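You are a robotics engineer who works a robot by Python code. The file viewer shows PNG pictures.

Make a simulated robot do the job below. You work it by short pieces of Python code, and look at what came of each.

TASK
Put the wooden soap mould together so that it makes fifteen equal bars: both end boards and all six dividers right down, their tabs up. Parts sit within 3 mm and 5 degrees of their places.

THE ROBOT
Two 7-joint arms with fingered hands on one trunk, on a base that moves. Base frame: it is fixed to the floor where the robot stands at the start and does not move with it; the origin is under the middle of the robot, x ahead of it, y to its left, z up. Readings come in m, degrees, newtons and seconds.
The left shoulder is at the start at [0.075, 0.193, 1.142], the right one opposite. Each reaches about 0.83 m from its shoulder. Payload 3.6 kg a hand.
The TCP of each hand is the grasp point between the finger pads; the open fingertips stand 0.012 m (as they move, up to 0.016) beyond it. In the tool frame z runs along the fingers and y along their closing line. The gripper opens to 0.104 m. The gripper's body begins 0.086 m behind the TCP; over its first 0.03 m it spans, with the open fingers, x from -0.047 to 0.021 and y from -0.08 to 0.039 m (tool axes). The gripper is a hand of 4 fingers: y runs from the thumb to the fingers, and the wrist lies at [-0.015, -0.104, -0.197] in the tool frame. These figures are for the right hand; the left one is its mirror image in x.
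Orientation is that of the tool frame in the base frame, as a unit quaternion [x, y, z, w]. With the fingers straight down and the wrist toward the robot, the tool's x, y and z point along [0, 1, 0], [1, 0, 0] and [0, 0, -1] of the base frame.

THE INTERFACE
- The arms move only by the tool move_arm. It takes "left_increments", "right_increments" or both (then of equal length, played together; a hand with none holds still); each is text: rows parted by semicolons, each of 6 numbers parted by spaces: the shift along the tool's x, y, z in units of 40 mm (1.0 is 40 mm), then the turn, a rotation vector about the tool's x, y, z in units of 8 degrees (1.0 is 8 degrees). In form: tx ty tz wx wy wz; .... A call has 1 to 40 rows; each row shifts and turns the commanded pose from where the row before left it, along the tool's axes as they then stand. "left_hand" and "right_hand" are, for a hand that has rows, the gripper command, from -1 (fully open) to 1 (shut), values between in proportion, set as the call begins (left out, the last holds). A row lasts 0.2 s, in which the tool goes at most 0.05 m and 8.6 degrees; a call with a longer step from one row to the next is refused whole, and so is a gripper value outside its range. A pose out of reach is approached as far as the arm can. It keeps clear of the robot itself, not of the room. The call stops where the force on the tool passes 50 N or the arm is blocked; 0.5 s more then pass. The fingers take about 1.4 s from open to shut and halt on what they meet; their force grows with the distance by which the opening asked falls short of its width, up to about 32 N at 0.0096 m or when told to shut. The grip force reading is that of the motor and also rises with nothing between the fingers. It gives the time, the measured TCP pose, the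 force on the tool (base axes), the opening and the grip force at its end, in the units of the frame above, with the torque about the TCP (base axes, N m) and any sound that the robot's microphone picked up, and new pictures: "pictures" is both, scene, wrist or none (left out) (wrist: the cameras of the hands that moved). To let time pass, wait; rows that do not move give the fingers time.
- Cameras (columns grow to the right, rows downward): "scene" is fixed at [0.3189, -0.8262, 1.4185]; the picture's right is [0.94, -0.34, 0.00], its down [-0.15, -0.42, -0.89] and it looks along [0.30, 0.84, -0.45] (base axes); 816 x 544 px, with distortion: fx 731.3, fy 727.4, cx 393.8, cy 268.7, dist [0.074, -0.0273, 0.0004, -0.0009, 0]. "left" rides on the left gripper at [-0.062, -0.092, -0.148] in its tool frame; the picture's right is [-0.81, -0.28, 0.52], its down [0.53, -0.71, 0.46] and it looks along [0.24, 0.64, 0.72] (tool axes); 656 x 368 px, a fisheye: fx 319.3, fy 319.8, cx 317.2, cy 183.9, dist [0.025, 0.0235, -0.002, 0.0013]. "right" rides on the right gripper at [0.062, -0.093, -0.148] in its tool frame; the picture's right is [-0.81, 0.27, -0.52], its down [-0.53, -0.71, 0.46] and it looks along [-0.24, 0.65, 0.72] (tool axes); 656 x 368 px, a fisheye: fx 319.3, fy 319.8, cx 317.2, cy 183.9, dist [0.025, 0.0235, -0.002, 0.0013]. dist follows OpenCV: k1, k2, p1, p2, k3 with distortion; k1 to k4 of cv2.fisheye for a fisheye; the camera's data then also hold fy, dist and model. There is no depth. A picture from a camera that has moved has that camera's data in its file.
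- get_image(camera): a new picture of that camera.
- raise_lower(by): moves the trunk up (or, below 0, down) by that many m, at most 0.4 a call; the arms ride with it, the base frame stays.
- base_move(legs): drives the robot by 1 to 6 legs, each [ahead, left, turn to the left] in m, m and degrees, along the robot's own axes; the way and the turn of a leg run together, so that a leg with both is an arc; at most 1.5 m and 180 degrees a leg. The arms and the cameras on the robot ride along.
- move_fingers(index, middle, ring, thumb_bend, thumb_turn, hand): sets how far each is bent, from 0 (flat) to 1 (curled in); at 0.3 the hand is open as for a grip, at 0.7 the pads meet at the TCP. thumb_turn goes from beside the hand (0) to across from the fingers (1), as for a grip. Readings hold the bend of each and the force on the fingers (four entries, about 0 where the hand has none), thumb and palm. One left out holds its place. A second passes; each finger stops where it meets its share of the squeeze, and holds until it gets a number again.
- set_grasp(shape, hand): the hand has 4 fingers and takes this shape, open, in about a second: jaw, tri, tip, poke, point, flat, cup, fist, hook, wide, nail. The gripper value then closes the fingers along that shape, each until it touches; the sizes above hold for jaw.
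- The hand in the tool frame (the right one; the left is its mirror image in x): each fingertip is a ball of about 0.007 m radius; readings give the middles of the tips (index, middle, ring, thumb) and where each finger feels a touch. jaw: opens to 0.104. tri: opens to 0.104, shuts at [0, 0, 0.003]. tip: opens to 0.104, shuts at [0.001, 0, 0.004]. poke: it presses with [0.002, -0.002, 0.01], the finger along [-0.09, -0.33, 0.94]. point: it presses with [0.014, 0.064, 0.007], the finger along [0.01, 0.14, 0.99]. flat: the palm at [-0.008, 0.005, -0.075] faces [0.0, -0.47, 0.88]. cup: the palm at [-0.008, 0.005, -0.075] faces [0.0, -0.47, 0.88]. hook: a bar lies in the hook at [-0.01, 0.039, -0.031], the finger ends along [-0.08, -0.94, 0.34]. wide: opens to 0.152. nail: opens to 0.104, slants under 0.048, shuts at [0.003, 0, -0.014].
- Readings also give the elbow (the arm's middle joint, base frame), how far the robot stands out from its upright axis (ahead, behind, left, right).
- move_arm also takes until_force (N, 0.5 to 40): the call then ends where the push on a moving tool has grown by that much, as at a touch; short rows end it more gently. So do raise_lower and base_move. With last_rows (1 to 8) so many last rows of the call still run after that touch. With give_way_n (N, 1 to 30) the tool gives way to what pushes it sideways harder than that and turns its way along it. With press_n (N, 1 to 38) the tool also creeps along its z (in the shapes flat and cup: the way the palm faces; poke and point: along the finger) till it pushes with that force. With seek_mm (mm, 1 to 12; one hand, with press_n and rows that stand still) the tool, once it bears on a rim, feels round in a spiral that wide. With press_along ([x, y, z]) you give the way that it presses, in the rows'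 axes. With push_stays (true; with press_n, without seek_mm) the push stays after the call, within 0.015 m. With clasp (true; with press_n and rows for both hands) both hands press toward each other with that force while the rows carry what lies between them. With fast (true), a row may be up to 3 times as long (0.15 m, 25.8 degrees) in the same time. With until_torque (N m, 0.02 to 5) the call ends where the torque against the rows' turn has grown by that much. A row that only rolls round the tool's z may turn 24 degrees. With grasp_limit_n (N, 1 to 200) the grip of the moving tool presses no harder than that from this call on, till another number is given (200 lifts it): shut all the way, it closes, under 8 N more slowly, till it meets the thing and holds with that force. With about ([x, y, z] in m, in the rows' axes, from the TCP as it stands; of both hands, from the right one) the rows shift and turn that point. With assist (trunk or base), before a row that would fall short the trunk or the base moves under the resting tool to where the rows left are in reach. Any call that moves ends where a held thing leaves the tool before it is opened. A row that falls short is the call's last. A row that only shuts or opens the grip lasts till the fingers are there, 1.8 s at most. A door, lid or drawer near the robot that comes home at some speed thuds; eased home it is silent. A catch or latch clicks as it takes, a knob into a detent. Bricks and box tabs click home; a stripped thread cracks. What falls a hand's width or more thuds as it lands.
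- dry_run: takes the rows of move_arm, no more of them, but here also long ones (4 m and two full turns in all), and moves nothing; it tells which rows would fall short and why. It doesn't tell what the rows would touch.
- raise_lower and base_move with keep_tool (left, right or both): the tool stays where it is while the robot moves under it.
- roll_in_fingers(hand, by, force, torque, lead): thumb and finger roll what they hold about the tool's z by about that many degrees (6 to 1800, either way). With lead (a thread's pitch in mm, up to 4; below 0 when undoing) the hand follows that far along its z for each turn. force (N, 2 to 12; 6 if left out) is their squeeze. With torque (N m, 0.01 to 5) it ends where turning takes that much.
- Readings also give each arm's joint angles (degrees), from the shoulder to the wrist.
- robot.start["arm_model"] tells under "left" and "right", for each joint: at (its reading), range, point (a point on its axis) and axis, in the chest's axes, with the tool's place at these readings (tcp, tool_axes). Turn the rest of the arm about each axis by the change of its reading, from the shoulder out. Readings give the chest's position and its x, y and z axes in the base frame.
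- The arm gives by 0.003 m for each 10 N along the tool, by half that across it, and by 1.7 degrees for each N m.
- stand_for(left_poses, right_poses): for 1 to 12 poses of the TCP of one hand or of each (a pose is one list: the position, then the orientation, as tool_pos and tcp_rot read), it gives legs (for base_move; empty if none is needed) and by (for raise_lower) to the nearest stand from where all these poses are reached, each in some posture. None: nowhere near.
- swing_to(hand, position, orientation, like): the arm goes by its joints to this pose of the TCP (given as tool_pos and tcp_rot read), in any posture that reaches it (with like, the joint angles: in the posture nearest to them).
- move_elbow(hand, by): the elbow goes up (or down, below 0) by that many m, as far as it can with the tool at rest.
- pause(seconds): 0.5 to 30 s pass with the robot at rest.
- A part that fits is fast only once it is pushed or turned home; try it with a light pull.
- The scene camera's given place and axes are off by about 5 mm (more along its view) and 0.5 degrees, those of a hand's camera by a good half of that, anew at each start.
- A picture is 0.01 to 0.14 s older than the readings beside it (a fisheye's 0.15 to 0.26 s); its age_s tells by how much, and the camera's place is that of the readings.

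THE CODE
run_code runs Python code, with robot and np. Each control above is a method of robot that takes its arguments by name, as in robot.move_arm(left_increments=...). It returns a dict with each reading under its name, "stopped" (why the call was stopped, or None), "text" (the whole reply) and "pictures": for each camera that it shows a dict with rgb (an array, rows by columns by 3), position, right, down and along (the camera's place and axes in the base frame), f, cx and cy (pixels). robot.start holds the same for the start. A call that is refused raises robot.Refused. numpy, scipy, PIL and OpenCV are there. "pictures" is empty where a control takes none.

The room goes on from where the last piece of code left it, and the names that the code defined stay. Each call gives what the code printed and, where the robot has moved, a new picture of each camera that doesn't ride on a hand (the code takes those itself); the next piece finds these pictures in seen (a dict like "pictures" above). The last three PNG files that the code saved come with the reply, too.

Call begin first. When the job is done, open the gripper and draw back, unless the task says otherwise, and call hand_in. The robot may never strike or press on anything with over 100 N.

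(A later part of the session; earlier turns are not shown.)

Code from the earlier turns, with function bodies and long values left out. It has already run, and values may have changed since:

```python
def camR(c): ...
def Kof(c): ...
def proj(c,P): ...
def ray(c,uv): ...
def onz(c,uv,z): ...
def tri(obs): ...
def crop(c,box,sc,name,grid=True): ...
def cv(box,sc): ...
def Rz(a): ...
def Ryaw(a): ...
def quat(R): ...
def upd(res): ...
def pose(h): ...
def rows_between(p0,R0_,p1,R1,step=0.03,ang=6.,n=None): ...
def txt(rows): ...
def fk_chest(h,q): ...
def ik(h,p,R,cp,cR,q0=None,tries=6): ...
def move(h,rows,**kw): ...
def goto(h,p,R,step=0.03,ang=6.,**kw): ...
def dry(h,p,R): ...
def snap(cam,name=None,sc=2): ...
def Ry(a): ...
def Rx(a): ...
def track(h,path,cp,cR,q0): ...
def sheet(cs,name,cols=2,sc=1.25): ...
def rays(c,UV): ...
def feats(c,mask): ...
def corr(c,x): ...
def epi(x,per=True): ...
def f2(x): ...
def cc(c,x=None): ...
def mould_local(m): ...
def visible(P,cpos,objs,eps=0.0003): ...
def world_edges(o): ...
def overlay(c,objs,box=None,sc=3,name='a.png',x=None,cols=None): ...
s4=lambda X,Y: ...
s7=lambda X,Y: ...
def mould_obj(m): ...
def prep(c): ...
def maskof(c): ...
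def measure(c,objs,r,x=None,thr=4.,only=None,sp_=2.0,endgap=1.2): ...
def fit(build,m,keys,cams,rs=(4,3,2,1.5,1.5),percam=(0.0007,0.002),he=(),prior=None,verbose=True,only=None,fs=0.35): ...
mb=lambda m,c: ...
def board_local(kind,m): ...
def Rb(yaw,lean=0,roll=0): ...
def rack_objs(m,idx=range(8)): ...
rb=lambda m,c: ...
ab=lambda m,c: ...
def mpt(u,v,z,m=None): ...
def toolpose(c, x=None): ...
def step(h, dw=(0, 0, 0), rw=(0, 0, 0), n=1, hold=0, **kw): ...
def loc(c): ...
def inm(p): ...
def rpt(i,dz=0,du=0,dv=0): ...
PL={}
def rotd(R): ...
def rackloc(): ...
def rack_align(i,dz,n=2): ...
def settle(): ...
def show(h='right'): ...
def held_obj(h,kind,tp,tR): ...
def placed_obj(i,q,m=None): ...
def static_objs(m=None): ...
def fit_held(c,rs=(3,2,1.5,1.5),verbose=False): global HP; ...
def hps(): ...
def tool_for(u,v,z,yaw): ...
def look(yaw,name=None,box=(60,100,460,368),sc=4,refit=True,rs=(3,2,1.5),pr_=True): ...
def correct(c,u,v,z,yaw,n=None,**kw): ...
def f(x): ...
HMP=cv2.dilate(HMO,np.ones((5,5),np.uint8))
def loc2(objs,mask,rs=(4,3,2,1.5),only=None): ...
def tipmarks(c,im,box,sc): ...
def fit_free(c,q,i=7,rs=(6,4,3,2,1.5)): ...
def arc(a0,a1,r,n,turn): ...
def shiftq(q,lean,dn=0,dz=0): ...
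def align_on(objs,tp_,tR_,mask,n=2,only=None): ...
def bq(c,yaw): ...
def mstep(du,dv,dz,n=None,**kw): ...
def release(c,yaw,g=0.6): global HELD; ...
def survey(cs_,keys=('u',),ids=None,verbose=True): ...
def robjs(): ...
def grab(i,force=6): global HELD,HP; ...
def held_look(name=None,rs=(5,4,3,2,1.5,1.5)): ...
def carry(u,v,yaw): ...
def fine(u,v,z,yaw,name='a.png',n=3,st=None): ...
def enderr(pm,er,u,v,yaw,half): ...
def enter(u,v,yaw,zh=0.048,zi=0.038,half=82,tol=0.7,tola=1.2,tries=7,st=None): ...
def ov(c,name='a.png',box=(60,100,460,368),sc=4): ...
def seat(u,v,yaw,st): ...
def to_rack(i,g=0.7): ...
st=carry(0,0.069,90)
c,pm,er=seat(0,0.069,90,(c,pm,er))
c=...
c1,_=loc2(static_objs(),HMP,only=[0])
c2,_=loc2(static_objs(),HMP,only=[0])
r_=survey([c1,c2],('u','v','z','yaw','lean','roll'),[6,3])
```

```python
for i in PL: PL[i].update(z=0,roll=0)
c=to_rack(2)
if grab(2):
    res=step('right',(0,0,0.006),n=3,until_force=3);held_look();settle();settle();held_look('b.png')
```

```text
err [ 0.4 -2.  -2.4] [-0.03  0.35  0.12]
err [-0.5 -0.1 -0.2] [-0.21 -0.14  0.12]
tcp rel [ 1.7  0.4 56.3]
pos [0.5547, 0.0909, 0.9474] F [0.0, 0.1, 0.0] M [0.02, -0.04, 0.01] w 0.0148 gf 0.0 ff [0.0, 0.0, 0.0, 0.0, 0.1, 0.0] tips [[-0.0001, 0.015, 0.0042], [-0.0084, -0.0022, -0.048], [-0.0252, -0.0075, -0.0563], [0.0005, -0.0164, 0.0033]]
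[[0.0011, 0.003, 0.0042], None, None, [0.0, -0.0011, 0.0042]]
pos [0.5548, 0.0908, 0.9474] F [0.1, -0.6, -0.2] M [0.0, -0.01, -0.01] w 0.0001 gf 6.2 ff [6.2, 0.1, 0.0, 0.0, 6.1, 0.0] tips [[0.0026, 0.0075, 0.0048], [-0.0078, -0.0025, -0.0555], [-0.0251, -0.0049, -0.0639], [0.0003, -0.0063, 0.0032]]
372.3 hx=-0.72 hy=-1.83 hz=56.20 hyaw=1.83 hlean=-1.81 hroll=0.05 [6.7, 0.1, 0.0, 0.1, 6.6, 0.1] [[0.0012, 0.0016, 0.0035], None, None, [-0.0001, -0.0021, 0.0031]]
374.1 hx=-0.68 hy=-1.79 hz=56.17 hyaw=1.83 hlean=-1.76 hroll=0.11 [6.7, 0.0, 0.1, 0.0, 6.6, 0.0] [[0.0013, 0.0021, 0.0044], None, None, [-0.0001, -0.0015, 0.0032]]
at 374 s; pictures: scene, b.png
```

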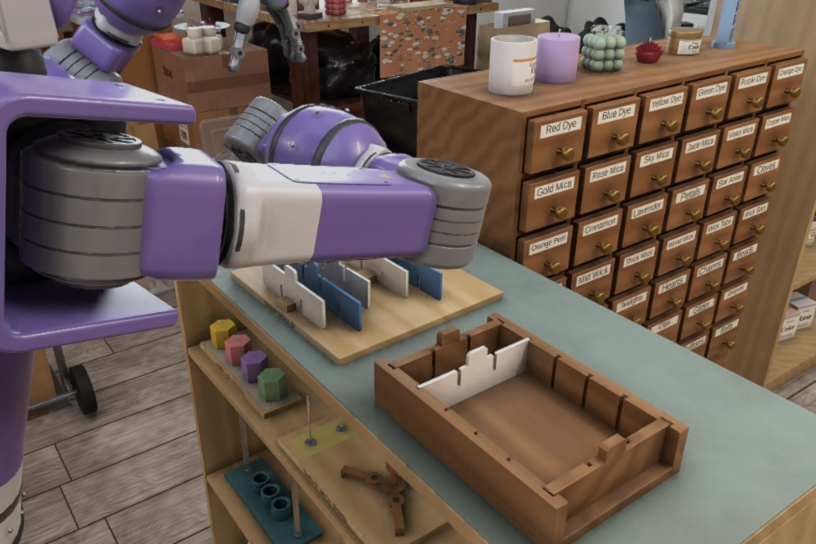

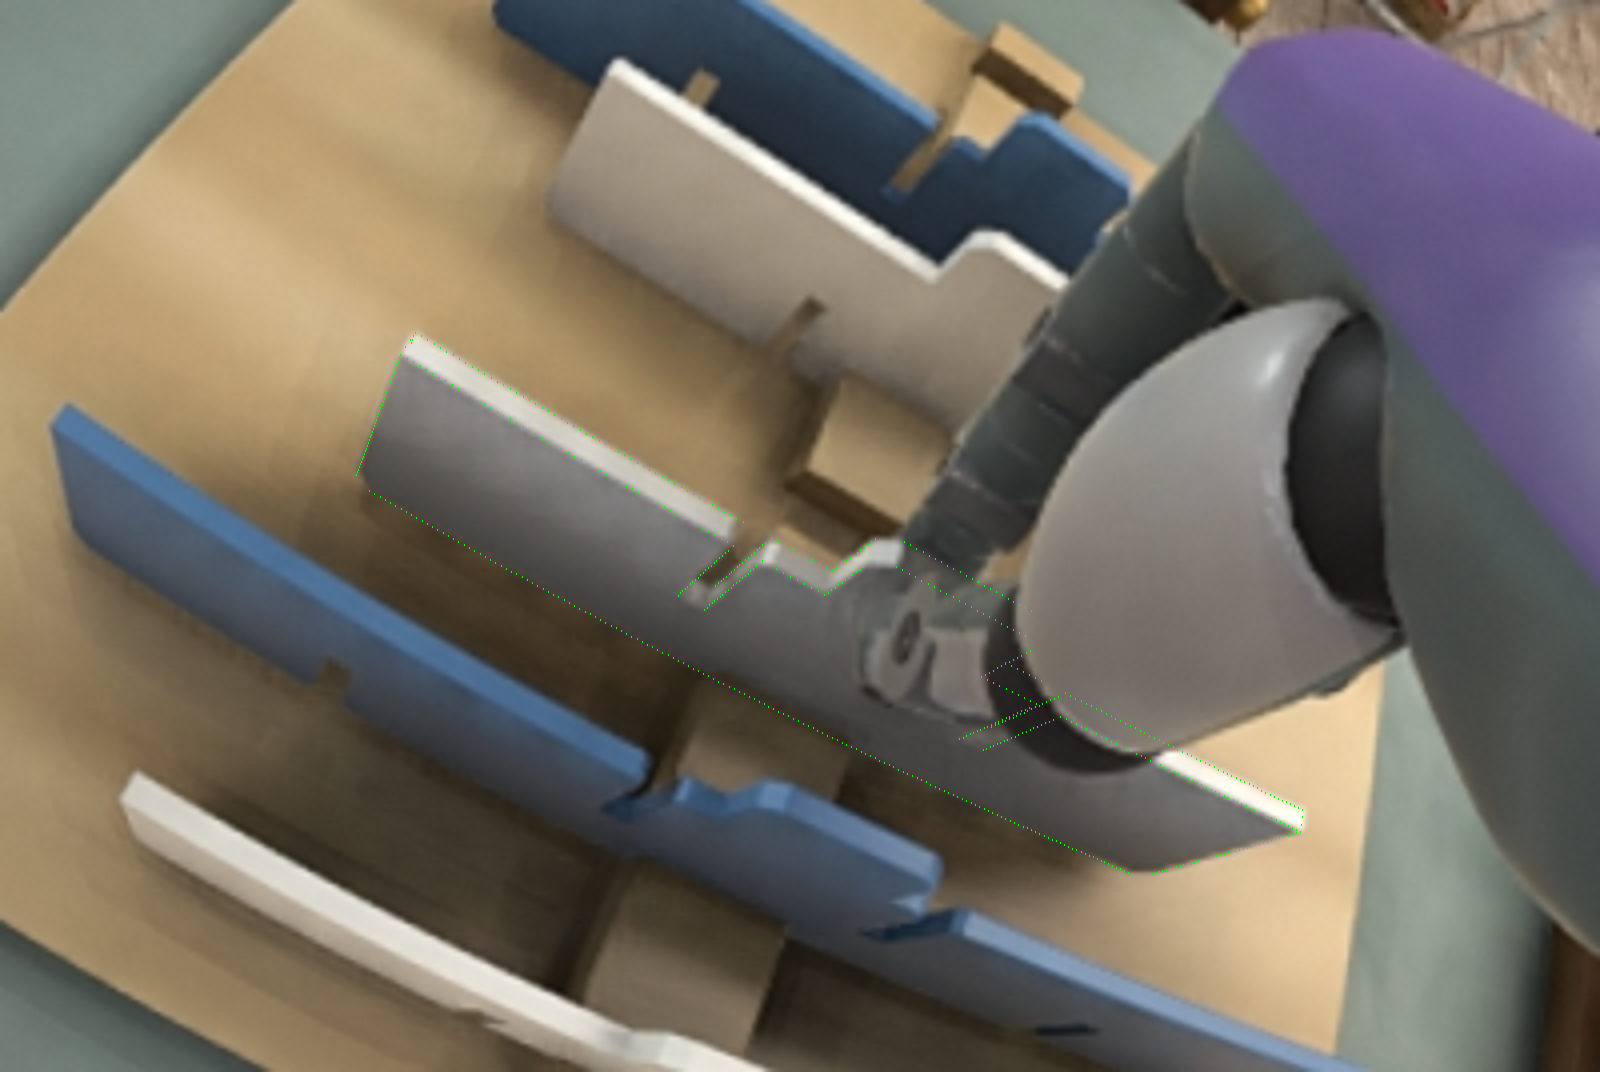

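```python
res=step('right',(0,0,0.014),n=5,until_force=3)
st=carry(0,-0.069,90)
c,pm,er=enter(0,-0.069,90,st=st);ov(c)
if pm[2]<40 and abs(er[1])<1.5:
    c,pm,er=seat(0,-0.069,90,(c,pm,er));ov(c,'b.png')
```

```text
378.1 hx=-0.61 hy=-2.79 hz=55.60 hyaw=2.66 hlean=-2.47 hroll=0.05 [6.6, 0.0, 0.0, 0.0, 6.6, 0.0] [[0.0011, 0.0026, 0.0041], None, None, [-0.0001, -0.002, 0.0043]]
[100.9, 88.5, -72.5, 89.9, 128.1, -84.9, -77.4]
board u,v,z [ -0.29 -69.98  82.27] lean,roll,yaw [-1.05  0.29 -0.54] | hx=-0.62 hy=-3.21 hz=55.84 hyaw=2.22 hlean=-3.31 hroll=0.09 | F [0.2, 0.2, 0.4] dx [0.7 0.4 1. ]
board u,v,z [  0.05 -69.12  53.93] lean,roll,yaw [-0.23 -0.1   0.02] | hx=-0.57 hy=-3.24 hz=55.91 hyaw=2.22 hlean=-3.35 hroll=0.16 | F [0.5, -0.2, -0.8] dx [ 0.5 -1.  -1.2]
board u,v,z [  0.   -69.25  47.56] lean,roll,yaw [-0.23 -0.04  0.01] | hx=-0.55 hy=-3.22 hz=55.93 hyaw=2.22 hlean=-3.34 hroll=0.17 | F [-0.3, 0.1, -0.7] dx [-0.3 -0.7 -0.5]
board u,v,z [ -0.36 -69.08  38.77] lean,roll,yaw [0.2  0.31 0.17] | hx=-0.12 hy=-3.42 hz=55.69 hyaw=2.35 hlean=-3.31 hroll=0.45 | F [0.2, 0.1, -1.2] dx [-0.5  0.1  0.1]
board u,v,z [ -0.91 -68.92  19.79] lean,roll,yaw [0.67 0.89 0.1 ] | hx=0.45 hy=-2.99 hz=55.72 hyaw=2.28 hlean=-2.82 hroll=1.02 | F [-0.6, -0.5, 0.1] dx [-1.1 -0.3 -0.4]
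board u,v,z [ -0.94 -68.93   3.61] lean,roll,yaw [0.63 1.11 0.18] | hx=0.65 hy=-3.14 hz=55.65 hyaw=2.34 hlean=-2.91 hroll=1.27 | F [0.6, 0.1, 0.1] dx [-0.5 -1.6 -0.6]
board u,v,z [ -0.32 -68.74   2.85] lean,roll,yaw [1.37 0.98 0.03] | hx=0.65 hy=-2.46 hz=55.55 hyaw=2.19 hlean=-2.16 hroll=1.08 | F [-0.9, 0.1, 1.0] dx [-0.3 -0.   0.9]
STOPPED: stopped in row 5 (right hand): the force on the tool changed by as much as was asked; the commanded pose now lies on the row's line, as far along as the tool got
board u,v,z [  0.06 -69.04   1.28] lean,roll,yaw [ 0.47  0.35 -0.06] | hx=-0.02 hy=-3.02 hz=55.42 hyaw=2.10 hlean=-3.05 hroll=0.45 | F [-0.1, -0.1, 0.6] dx [ 0.4  0.2 -0.1]
at 399 s; pictures: scene, a.png, b.png
```

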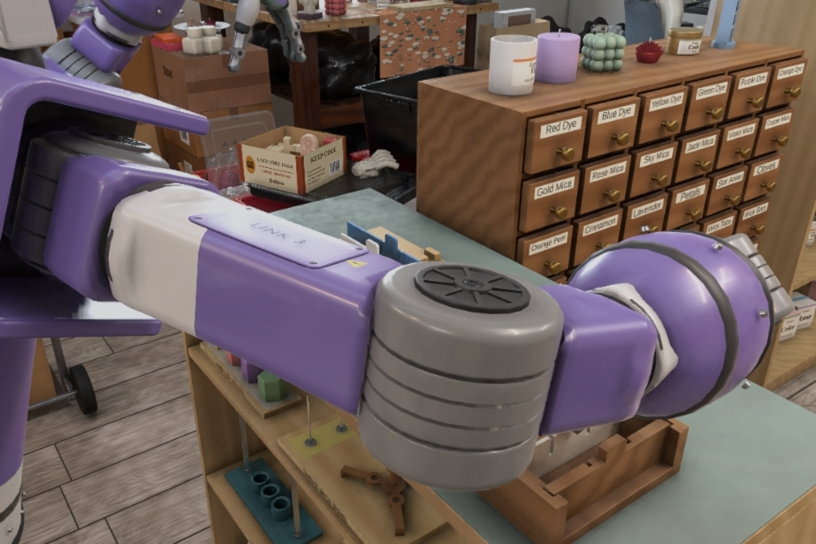

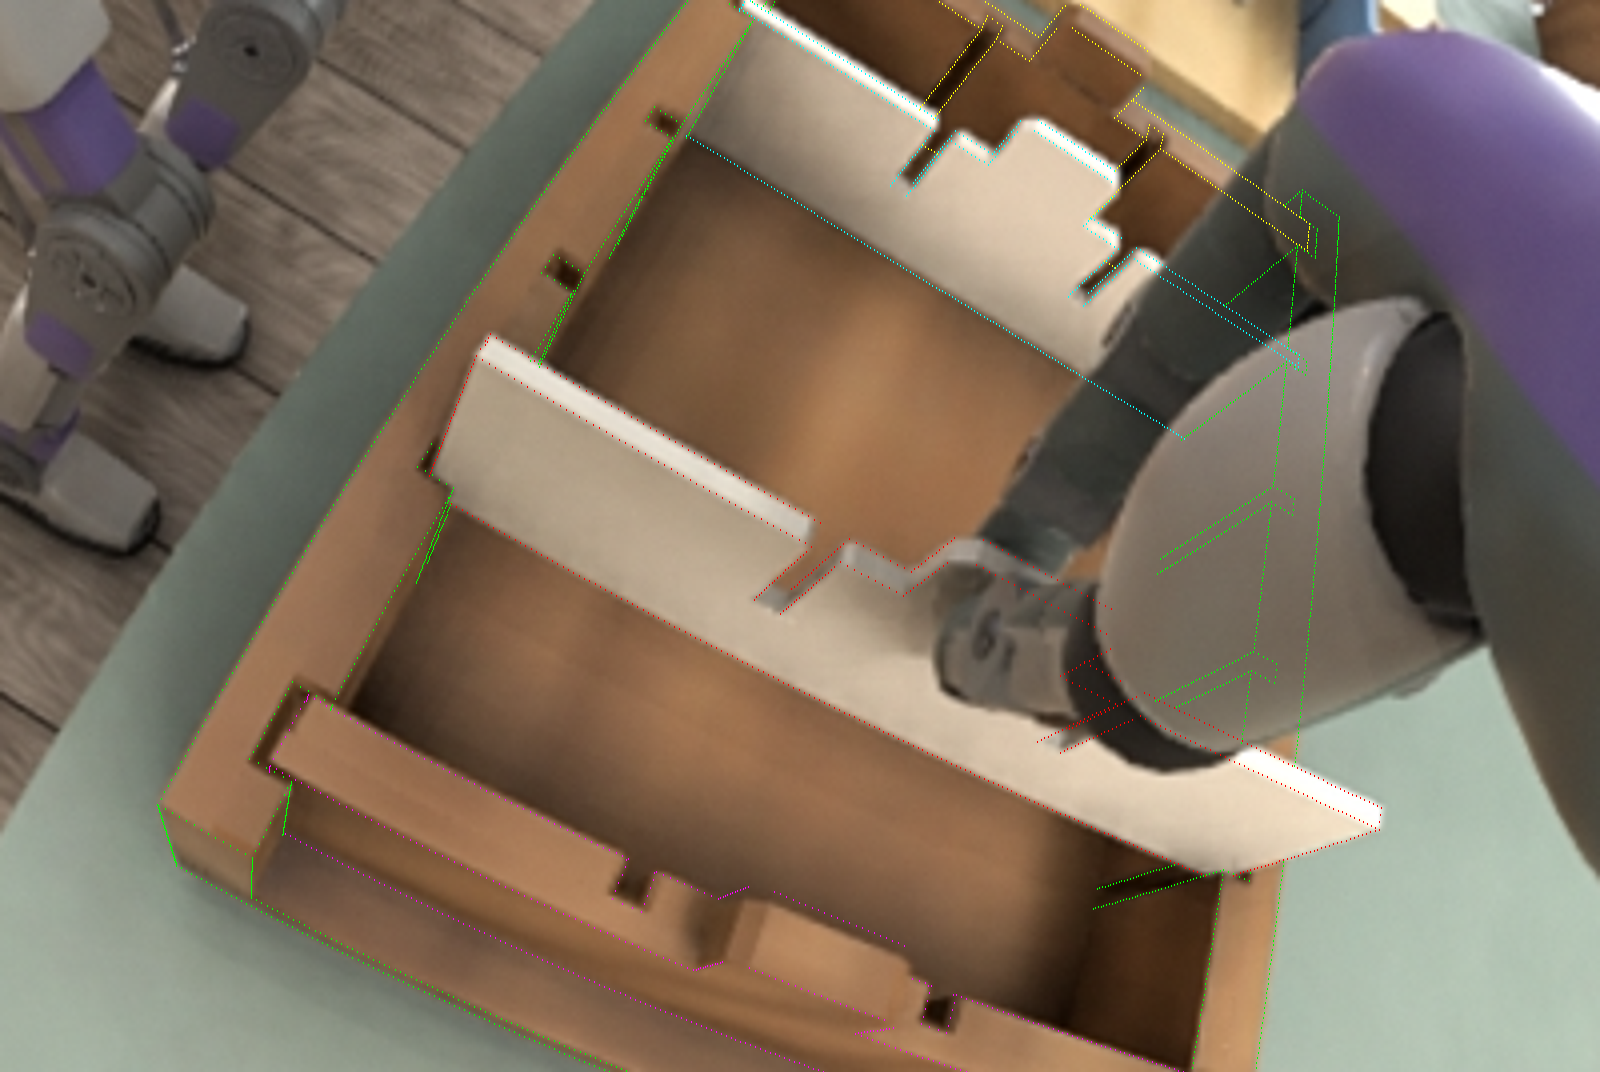

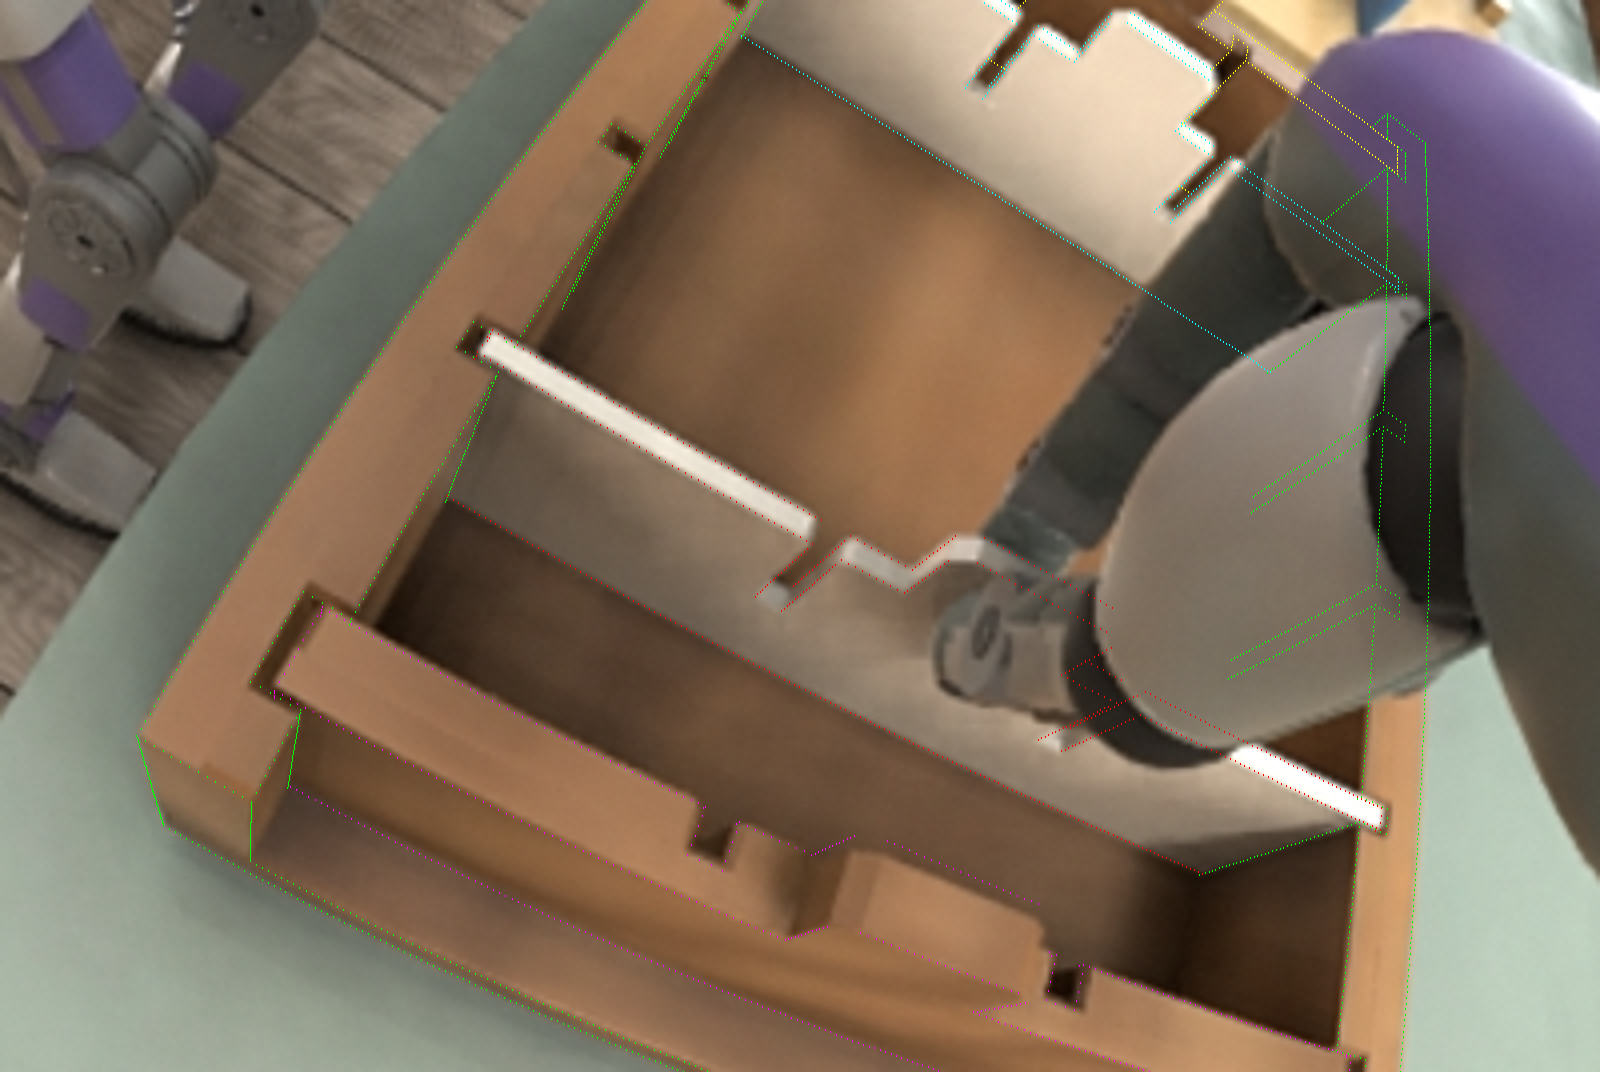

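```python
release(c,90,0.7)
goto('right',mpt(0.0,-0.11,0.11),Ryaw(45));c1,_=loc2(static_objs(),HMP,only=[0])
goto('right',mpt(0.02,-0.11,0.11),Ryaw(10));c2,_=loc2(static_objs(),HMP,only=[0])
goto('right',mpt(0.02,-0.0,0.11),Ryaw(20));c3,_=loc2(static_objs(),HMP,only=[0])
r_=survey([c1,c2,c3],('u','v','z','yaw','lean'));PL.update(r_)
for i in PL: PL[i].update(z=0,roll=0)
ov(c1,box=(0,0,400,368))
c=to_rack(5)
if grab(5):
    res=step('right',(0,0,0.006),n=3,until_force=3);held_look();settle();settle();held_look('b.png')
```

```text
u_7=-0.59(0.12), v_7=-119.27(0.11), z_7=-0.23(0.32), yaw_7=-89.95(0.08), lean_7=0.18(0.14), u_3=0.31(0.09), v_3=119.09(0.12), z_3=0.34(0.19), yaw_3=90.15(0.05), lean_3=0.30(0.11), u_6=-0.02(0.09), v_6=69.47(0.08), z_6=0.64(0.17), yaw_6=90.07(0.04), lean_6=0.32(0.07), u_2=0.18(0.17), v_2=-68.92(0.07), z_2=0.44(0.26), yaw_2=89.98(0.04), lean_2=0.07(0.07)
n [1922, 1366, 1260] med [0.12, 0.1, 0.13]
err [ 1.1 -0.9 -3. ] [ 0.12  0.15 -0.07]
err [ 0.1 -0.4 -0.1] [ 0.14  0.17 -0.05]
tcp rel [ 2.   0.3 55.8]
pos [0.6557, 0.1227, 0.9472] F [-0.3, -0.5, -0.1] M [0.0, -0.04, -0.01] w 0.0155 gf 0.1 ff [0.0, 0.0, 0.0, 0.0, 0.1, 0.0] tips [[-0.0002, 0.0139, 0.0043], [-0.0092, -0.0036, -0.0482], [-0.0247, -0.0079, -0.0551], [-0.0004, -0.0162, 0.0037]]
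[[0.0013, 0.0031, 0.0031], None, None, [0.0005, -0.0006, 0.0032]]
pos [0.6557, 0.1227, 0.9472] F [0.0, 0.3, 0.0] M [-0.02, -0.02, -0.01] w 0.002 gf 6.5 ff [5.2, 0.0, 0.0, 0.0, 5.2, 0.0] tips [[0.0016, 0.0073, 0.0042], [-0.0093, -0.0045, -0.0575], [-0.0255, -0.005, -0.0648], [0.0001, -0.0068, 0.0023]]
422.2 hx=0.20 hy=-2.15 hz=55.66 hyaw=1.32 hlean=-2.47 hroll=0.62 [5.2, 0.0, 0.0, 0.0, 5.1, 0.0] [[0.0012, 0.0032, 0.0024], None, None, [-0.0002, -0.0009, 0.0035]]
424.0 hx=0.17 hy=-2.17 hz=55.63 hyaw=1.32 hlean=-2.47 hroll=0.59 [5.3, 0.1, 0.0, 0.0, 5.2, 0.0] [[0.0008, 0.0033, 0.0029], None, None, [-0.0001, -0.0011, 0.0035]]
at 424 s; pictures: scene, a.png, b.png
```

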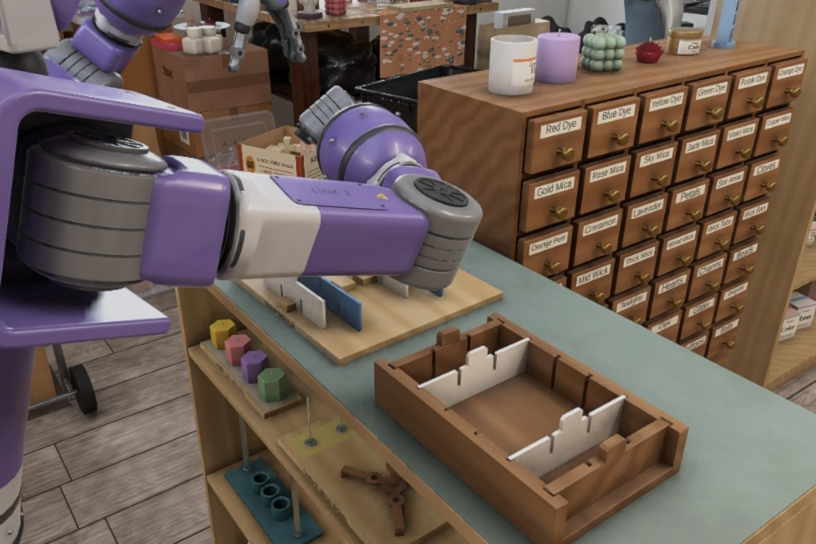

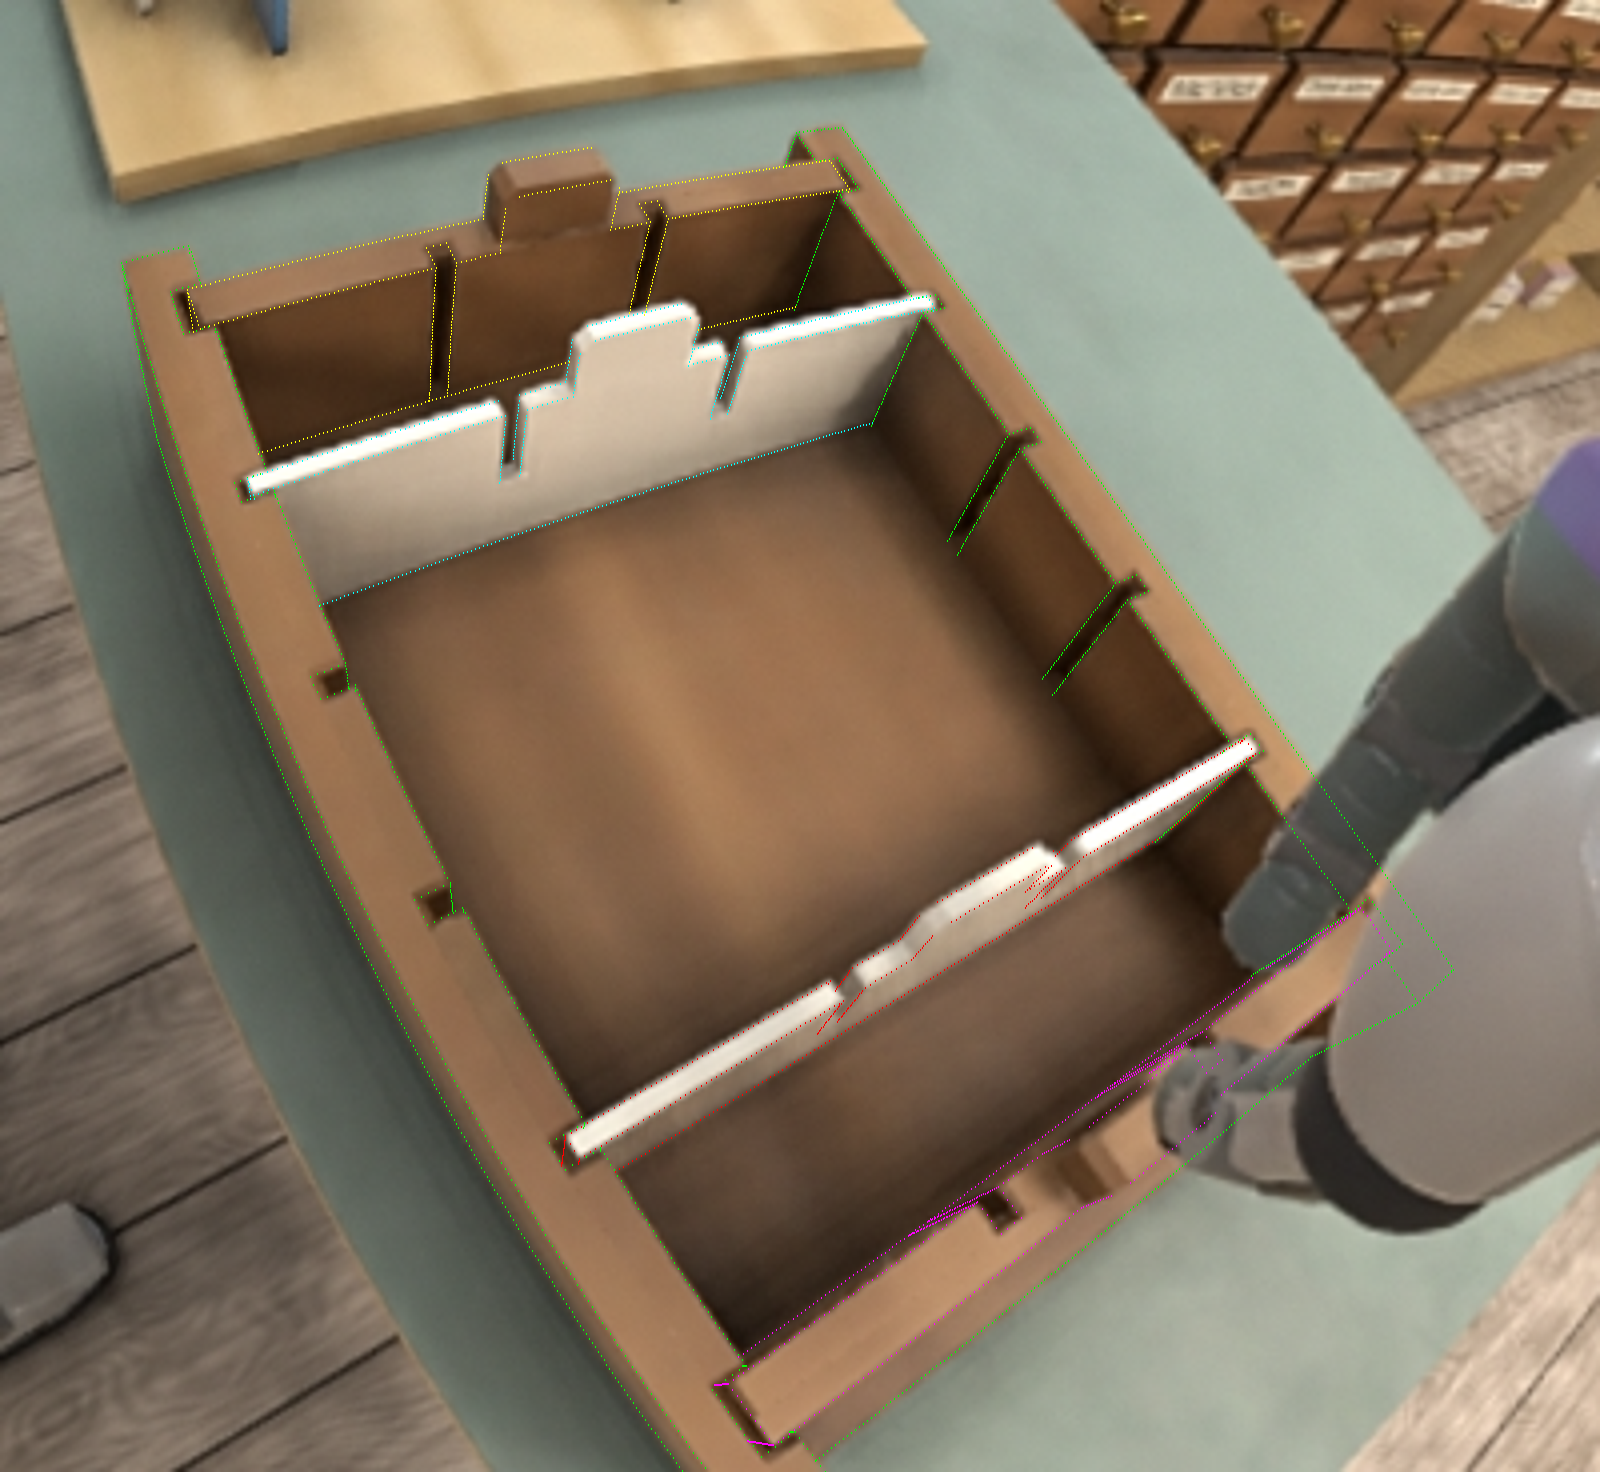

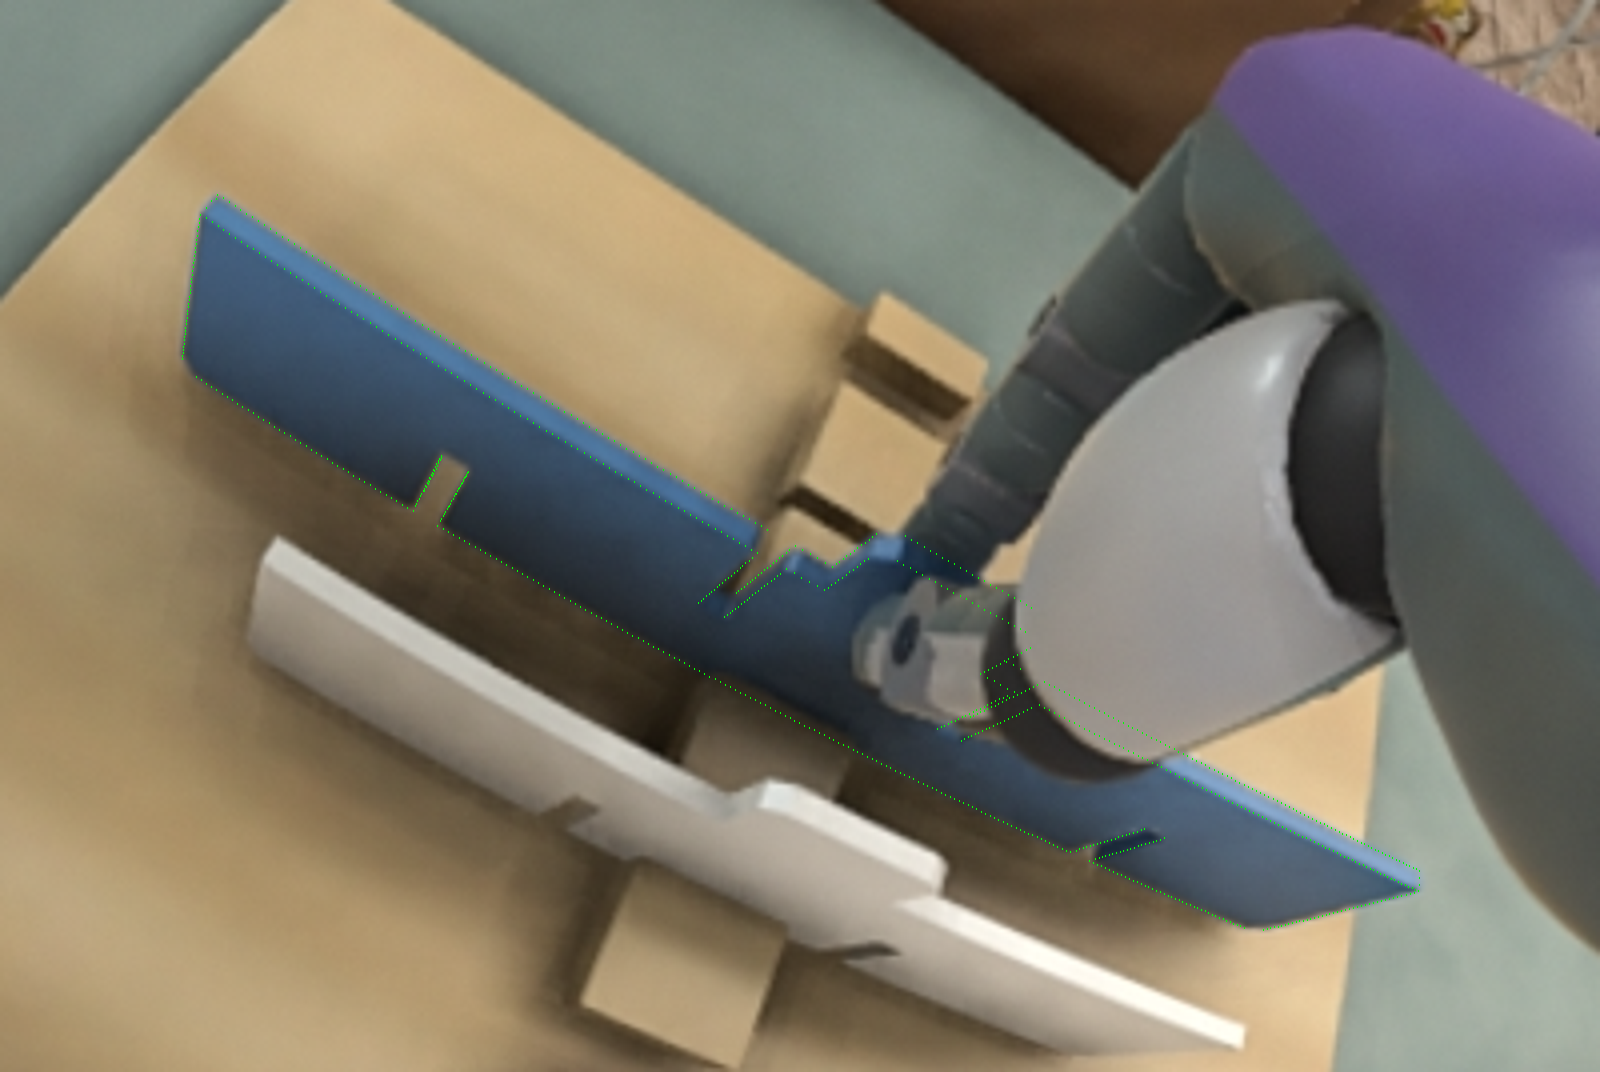

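```python
res=step('right',(0,0,0.014),n=5,until_force=3)
st=carry(0.027,0.0002,0)
c,pm,er=enter(0.027,0.0002,0,half=116,tol=0.8,tola=0.8,st=st);ov(c,box=(60,80,480,368))
```

```text
428.2 hx=0.20 hy=-3.99 hz=55.51 hyaw=-0.16 hlean=-4.85 hroll=0.31 [4.9, 0.1, 0.0, 0.0, 4.8, 0.1] [[0.0007, 0.0023, 0.0045], None, None, [0.0015, -0.0008, 0.0023]]
[82.6, 94.5, -56.9, 133.4, 58.4, -63.2, 56.9]
board u,v,z [26.69  0.2  77.65] lean,roll,yaw [-0.25  0.4   0.88] | hx=0.51 hy=-4.13 hz=55.51 hyaw=0.82 hlean=-4.76 hroll=0.77 | F [-0.7, -0.3, -0.1] dx [-1.2 -0.3 -1.1]
board u,v,z [28.32 -0.07 54.49] lean,roll,yaw [0.69 0.25 1.9 ] | hx=0.28 hy=-3.82 hz=55.64 hyaw=2.24 hlean=-4.22 hroll=0.92 | F [-0.1, -0.8, -0.7] dx [ 0.2 -0.8 -0.2]
board u,v,z [26.23  0.73 48.45] lean,roll,yaw [-0.13 -0.03 -0.36] | hx=0.31 hy=-3.77 hz=55.67 hyaw=2.27 hlean=-4.13 hroll=0.90 | F [0.2, 0.4, -0.4] dx [-0.3 -1.1 -0.5]
board u,v,z [26.57  0.04 47.38] lean,roll,yaw [-0.73 -0.08 -0.51] | hx=0.39 hy=-4.21 hz=55.45 hyaw=2.14 hlean=-4.79 hroll=0.93 | F [-0.5, -0.1, -0.5] dx [-1.1 -0.5 -0.7]
board u,v,z [27.14 -0.53 48.23] lean,roll,yaw [0.19 0.02 0.37] | hx=0.45 hy=-4.29 hz=55.40 hyaw=2.12 hlean=-4.85 hroll=1.01 | F [0.5, -0.8, -1.2] dx [0.2 0.6 0.3]
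board u,v,z [26.84  1.19 48.33] lean,roll,yaw [ 0.25 -0.04  0.32] | hx=0.33 hy=-4.26 hz=55.39 hyaw=2.15 hlean=-4.79 hroll=0.92 | F [-0.4, -0.5, -0.6] dx [ 0.5 -1.7 -0.5]
board u,v,z [27.52  1.32 48.29] lean,roll,yaw [ 0.3   0.41 -1.71] | hx=0.79 hy=-4.02 hz=55.32 hyaw=0.59 hlean=-4.34 hroll=0.95 | F [-0.3, 0.2, 0.1] dx [0.1 0.2 0.2]
board u,v,z [26.77 -0.3  47.27] lean,roll,yaw [ 0.04  0.05 -0.1 ] | hx=1.05 hy=-3.91 hz=55.57 hyaw=0.60 hlean=-4.17 hroll=1.20 | F [0.4, 0.7, -0.4] dx [ 1.4  0.9 -0.2]
board u,v,z [27.13 -1.74 37.74] lean,roll,yaw [ 0.29 -1.16 -0.08] | hx=-0.41 hy=-3.53 hz=55.77 hyaw=0.62 hlean=-3.91 hroll=-0.13 | F [-0.4, 0.4, -1.0] dx [ 0.8 -1.1  1.1]
at 446 s; pictures: scene, a.png
```

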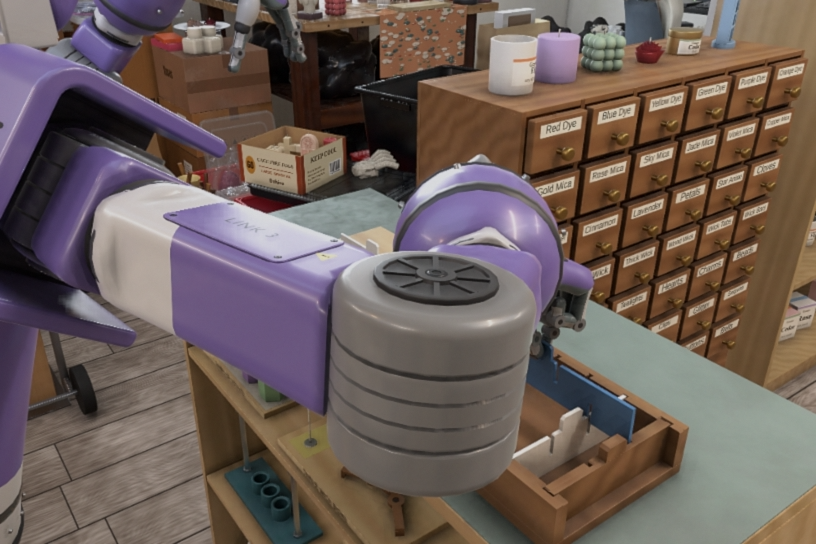

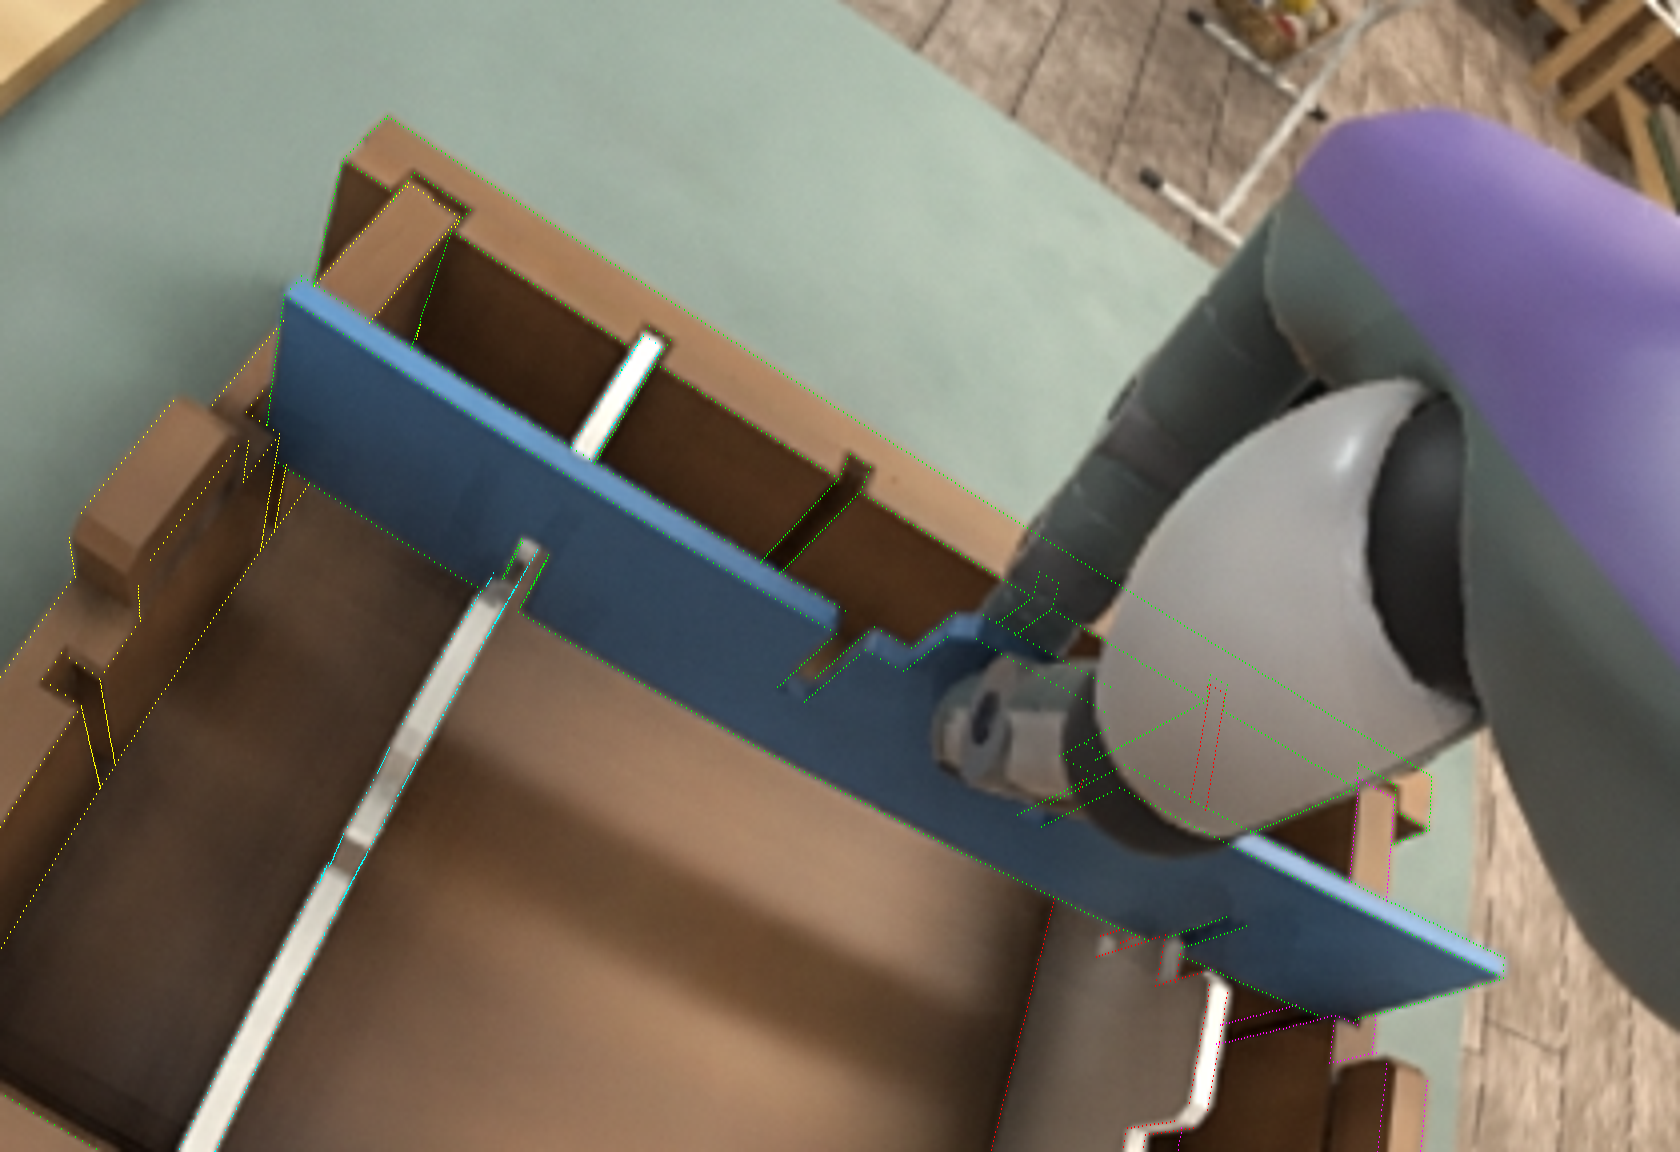

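```python
def mesh(u,v,yaw,st,half=116):
    c,pm,er=st
    correct(c,u,v,0.027,yaw,until_force=2);c,pm,er=look(yaw)
    for k in range(4):
        e,ea=enderr(pm,er,u,v,yaw,half)
        if ea<0.6 and abs(er[1])<0.6: break
        correct(c,u,v,0.0255,yaw,until_force=2);c,pm,er=look(yaw)
    al=np.array([np.sin(np.radians(yaw)),-np.cos(np.radians(yaw))]);a=al*((np.array([u,v])*1000-pm[:2])@al)
    mstep(a[0],a[1],16-pm[2],n=7,until_force=2.5)
    return look(yaw)
c,pm,er=mesh(0.027,0.0002,0,(c,pm,er));ov(c,box=(60,80,480,368))
```

```text
STOPPED: stopped in row 3 (right hand): the force on the tool changed by as much as was asked; the commanded pose now lies on the row's line, as far along as the tool got
board u,v,z [27.32 -0.16 30.93] lean,roll,yaw [ 0.17 -1.01 -0.4 ] | hx=-1.15 hy=-3.58 hz=56.02 hyaw=0.22 hlean=-3.93 hroll=-0.74 | F [-0.6, 2.3, -0.3] dx [0.8 0.3 0.3]
STOPPED: stopped in row 2 (right hand): the force on the tool changed by as much as was asked; the commanded pose now lies on the row's line, as far along as the tool got
board u,v,z [26.87 -0.44 28.81] lean,roll,yaw [-0.24 -1.4  -0.24] | hx=-1.81 hy=-3.52 hz=56.32 hyaw=-0.21 hlean=-3.96 hroll=-1.52 | F [-0.7, 2.1, 0.0] dx [0.4 0.  0.2]
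STOPPED: stopped in row 1 (right hand): the force on the tool changed by as much as was asked; the commanded pose now lies on the row's line, as far along as the tool got
board u,v,z [26.62 -0.33 28.59] lean,roll,yaw [ 0.01 -1.31 -0.26] | hx=-2.04 hy=-3.31 hz=56.43 hyaw=0.12 hlean=-3.79 hroll=-1.74 | F [-0.8, 3.4, 0.5] dx [ 0.1 -0.  -0. ]
STOPPED: stopped in row 1 (right hand): the force on the tool changed by as much as was asked; the commanded pose now lies on the row's line, as far along as the tool got
board u,v,z [27.35 -1.15 28.45] lean,roll,yaw [-0.29 -2.23 -0.22] | hx=-2.52 hy=-3.66 hz=56.39 hyaw=0.02 hlean=-4.27 hroll=-2.74 | F [-1.1, 4.4, -0.1] dx [-0.8  0.2  1. ]
STOPPED: stopped in row 2 (right hand): the force on the tool changed by as much as was asked; the commanded pose now lies on the row's line, as far along as the tool got
board u,v,z [26.82 -0.92 28.39] lean,roll,yaw [-0.85 -1.91 -0.21] | hx=-3.74 hy=-4.09 hz=55.94 hyaw=-0.03 hlean=-5.19 hroll=-3.57 | F [-0.2, 1.2, 0.7] dx [-1.4  0.3 -0. ]
STOPPED: stopped in row 3 (right hand): the force on the tool changed by as much as was asked; the commanded pose now lies on the row's line, as far along as the tool got
board u,v,z [27.22 -0.81 27.51] lean,roll,yaw [-0.05 -2.91 -0.3 ] | hx=-3.76 hy=-3.99 hz=56.34 hyaw=-0.03 hlean=-4.36 hroll=-4.52 | F [-0.4, 2.2, 0.6] dx [-0.2  0.   0.2]
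at 456 s; pictures: scene, a.png
```

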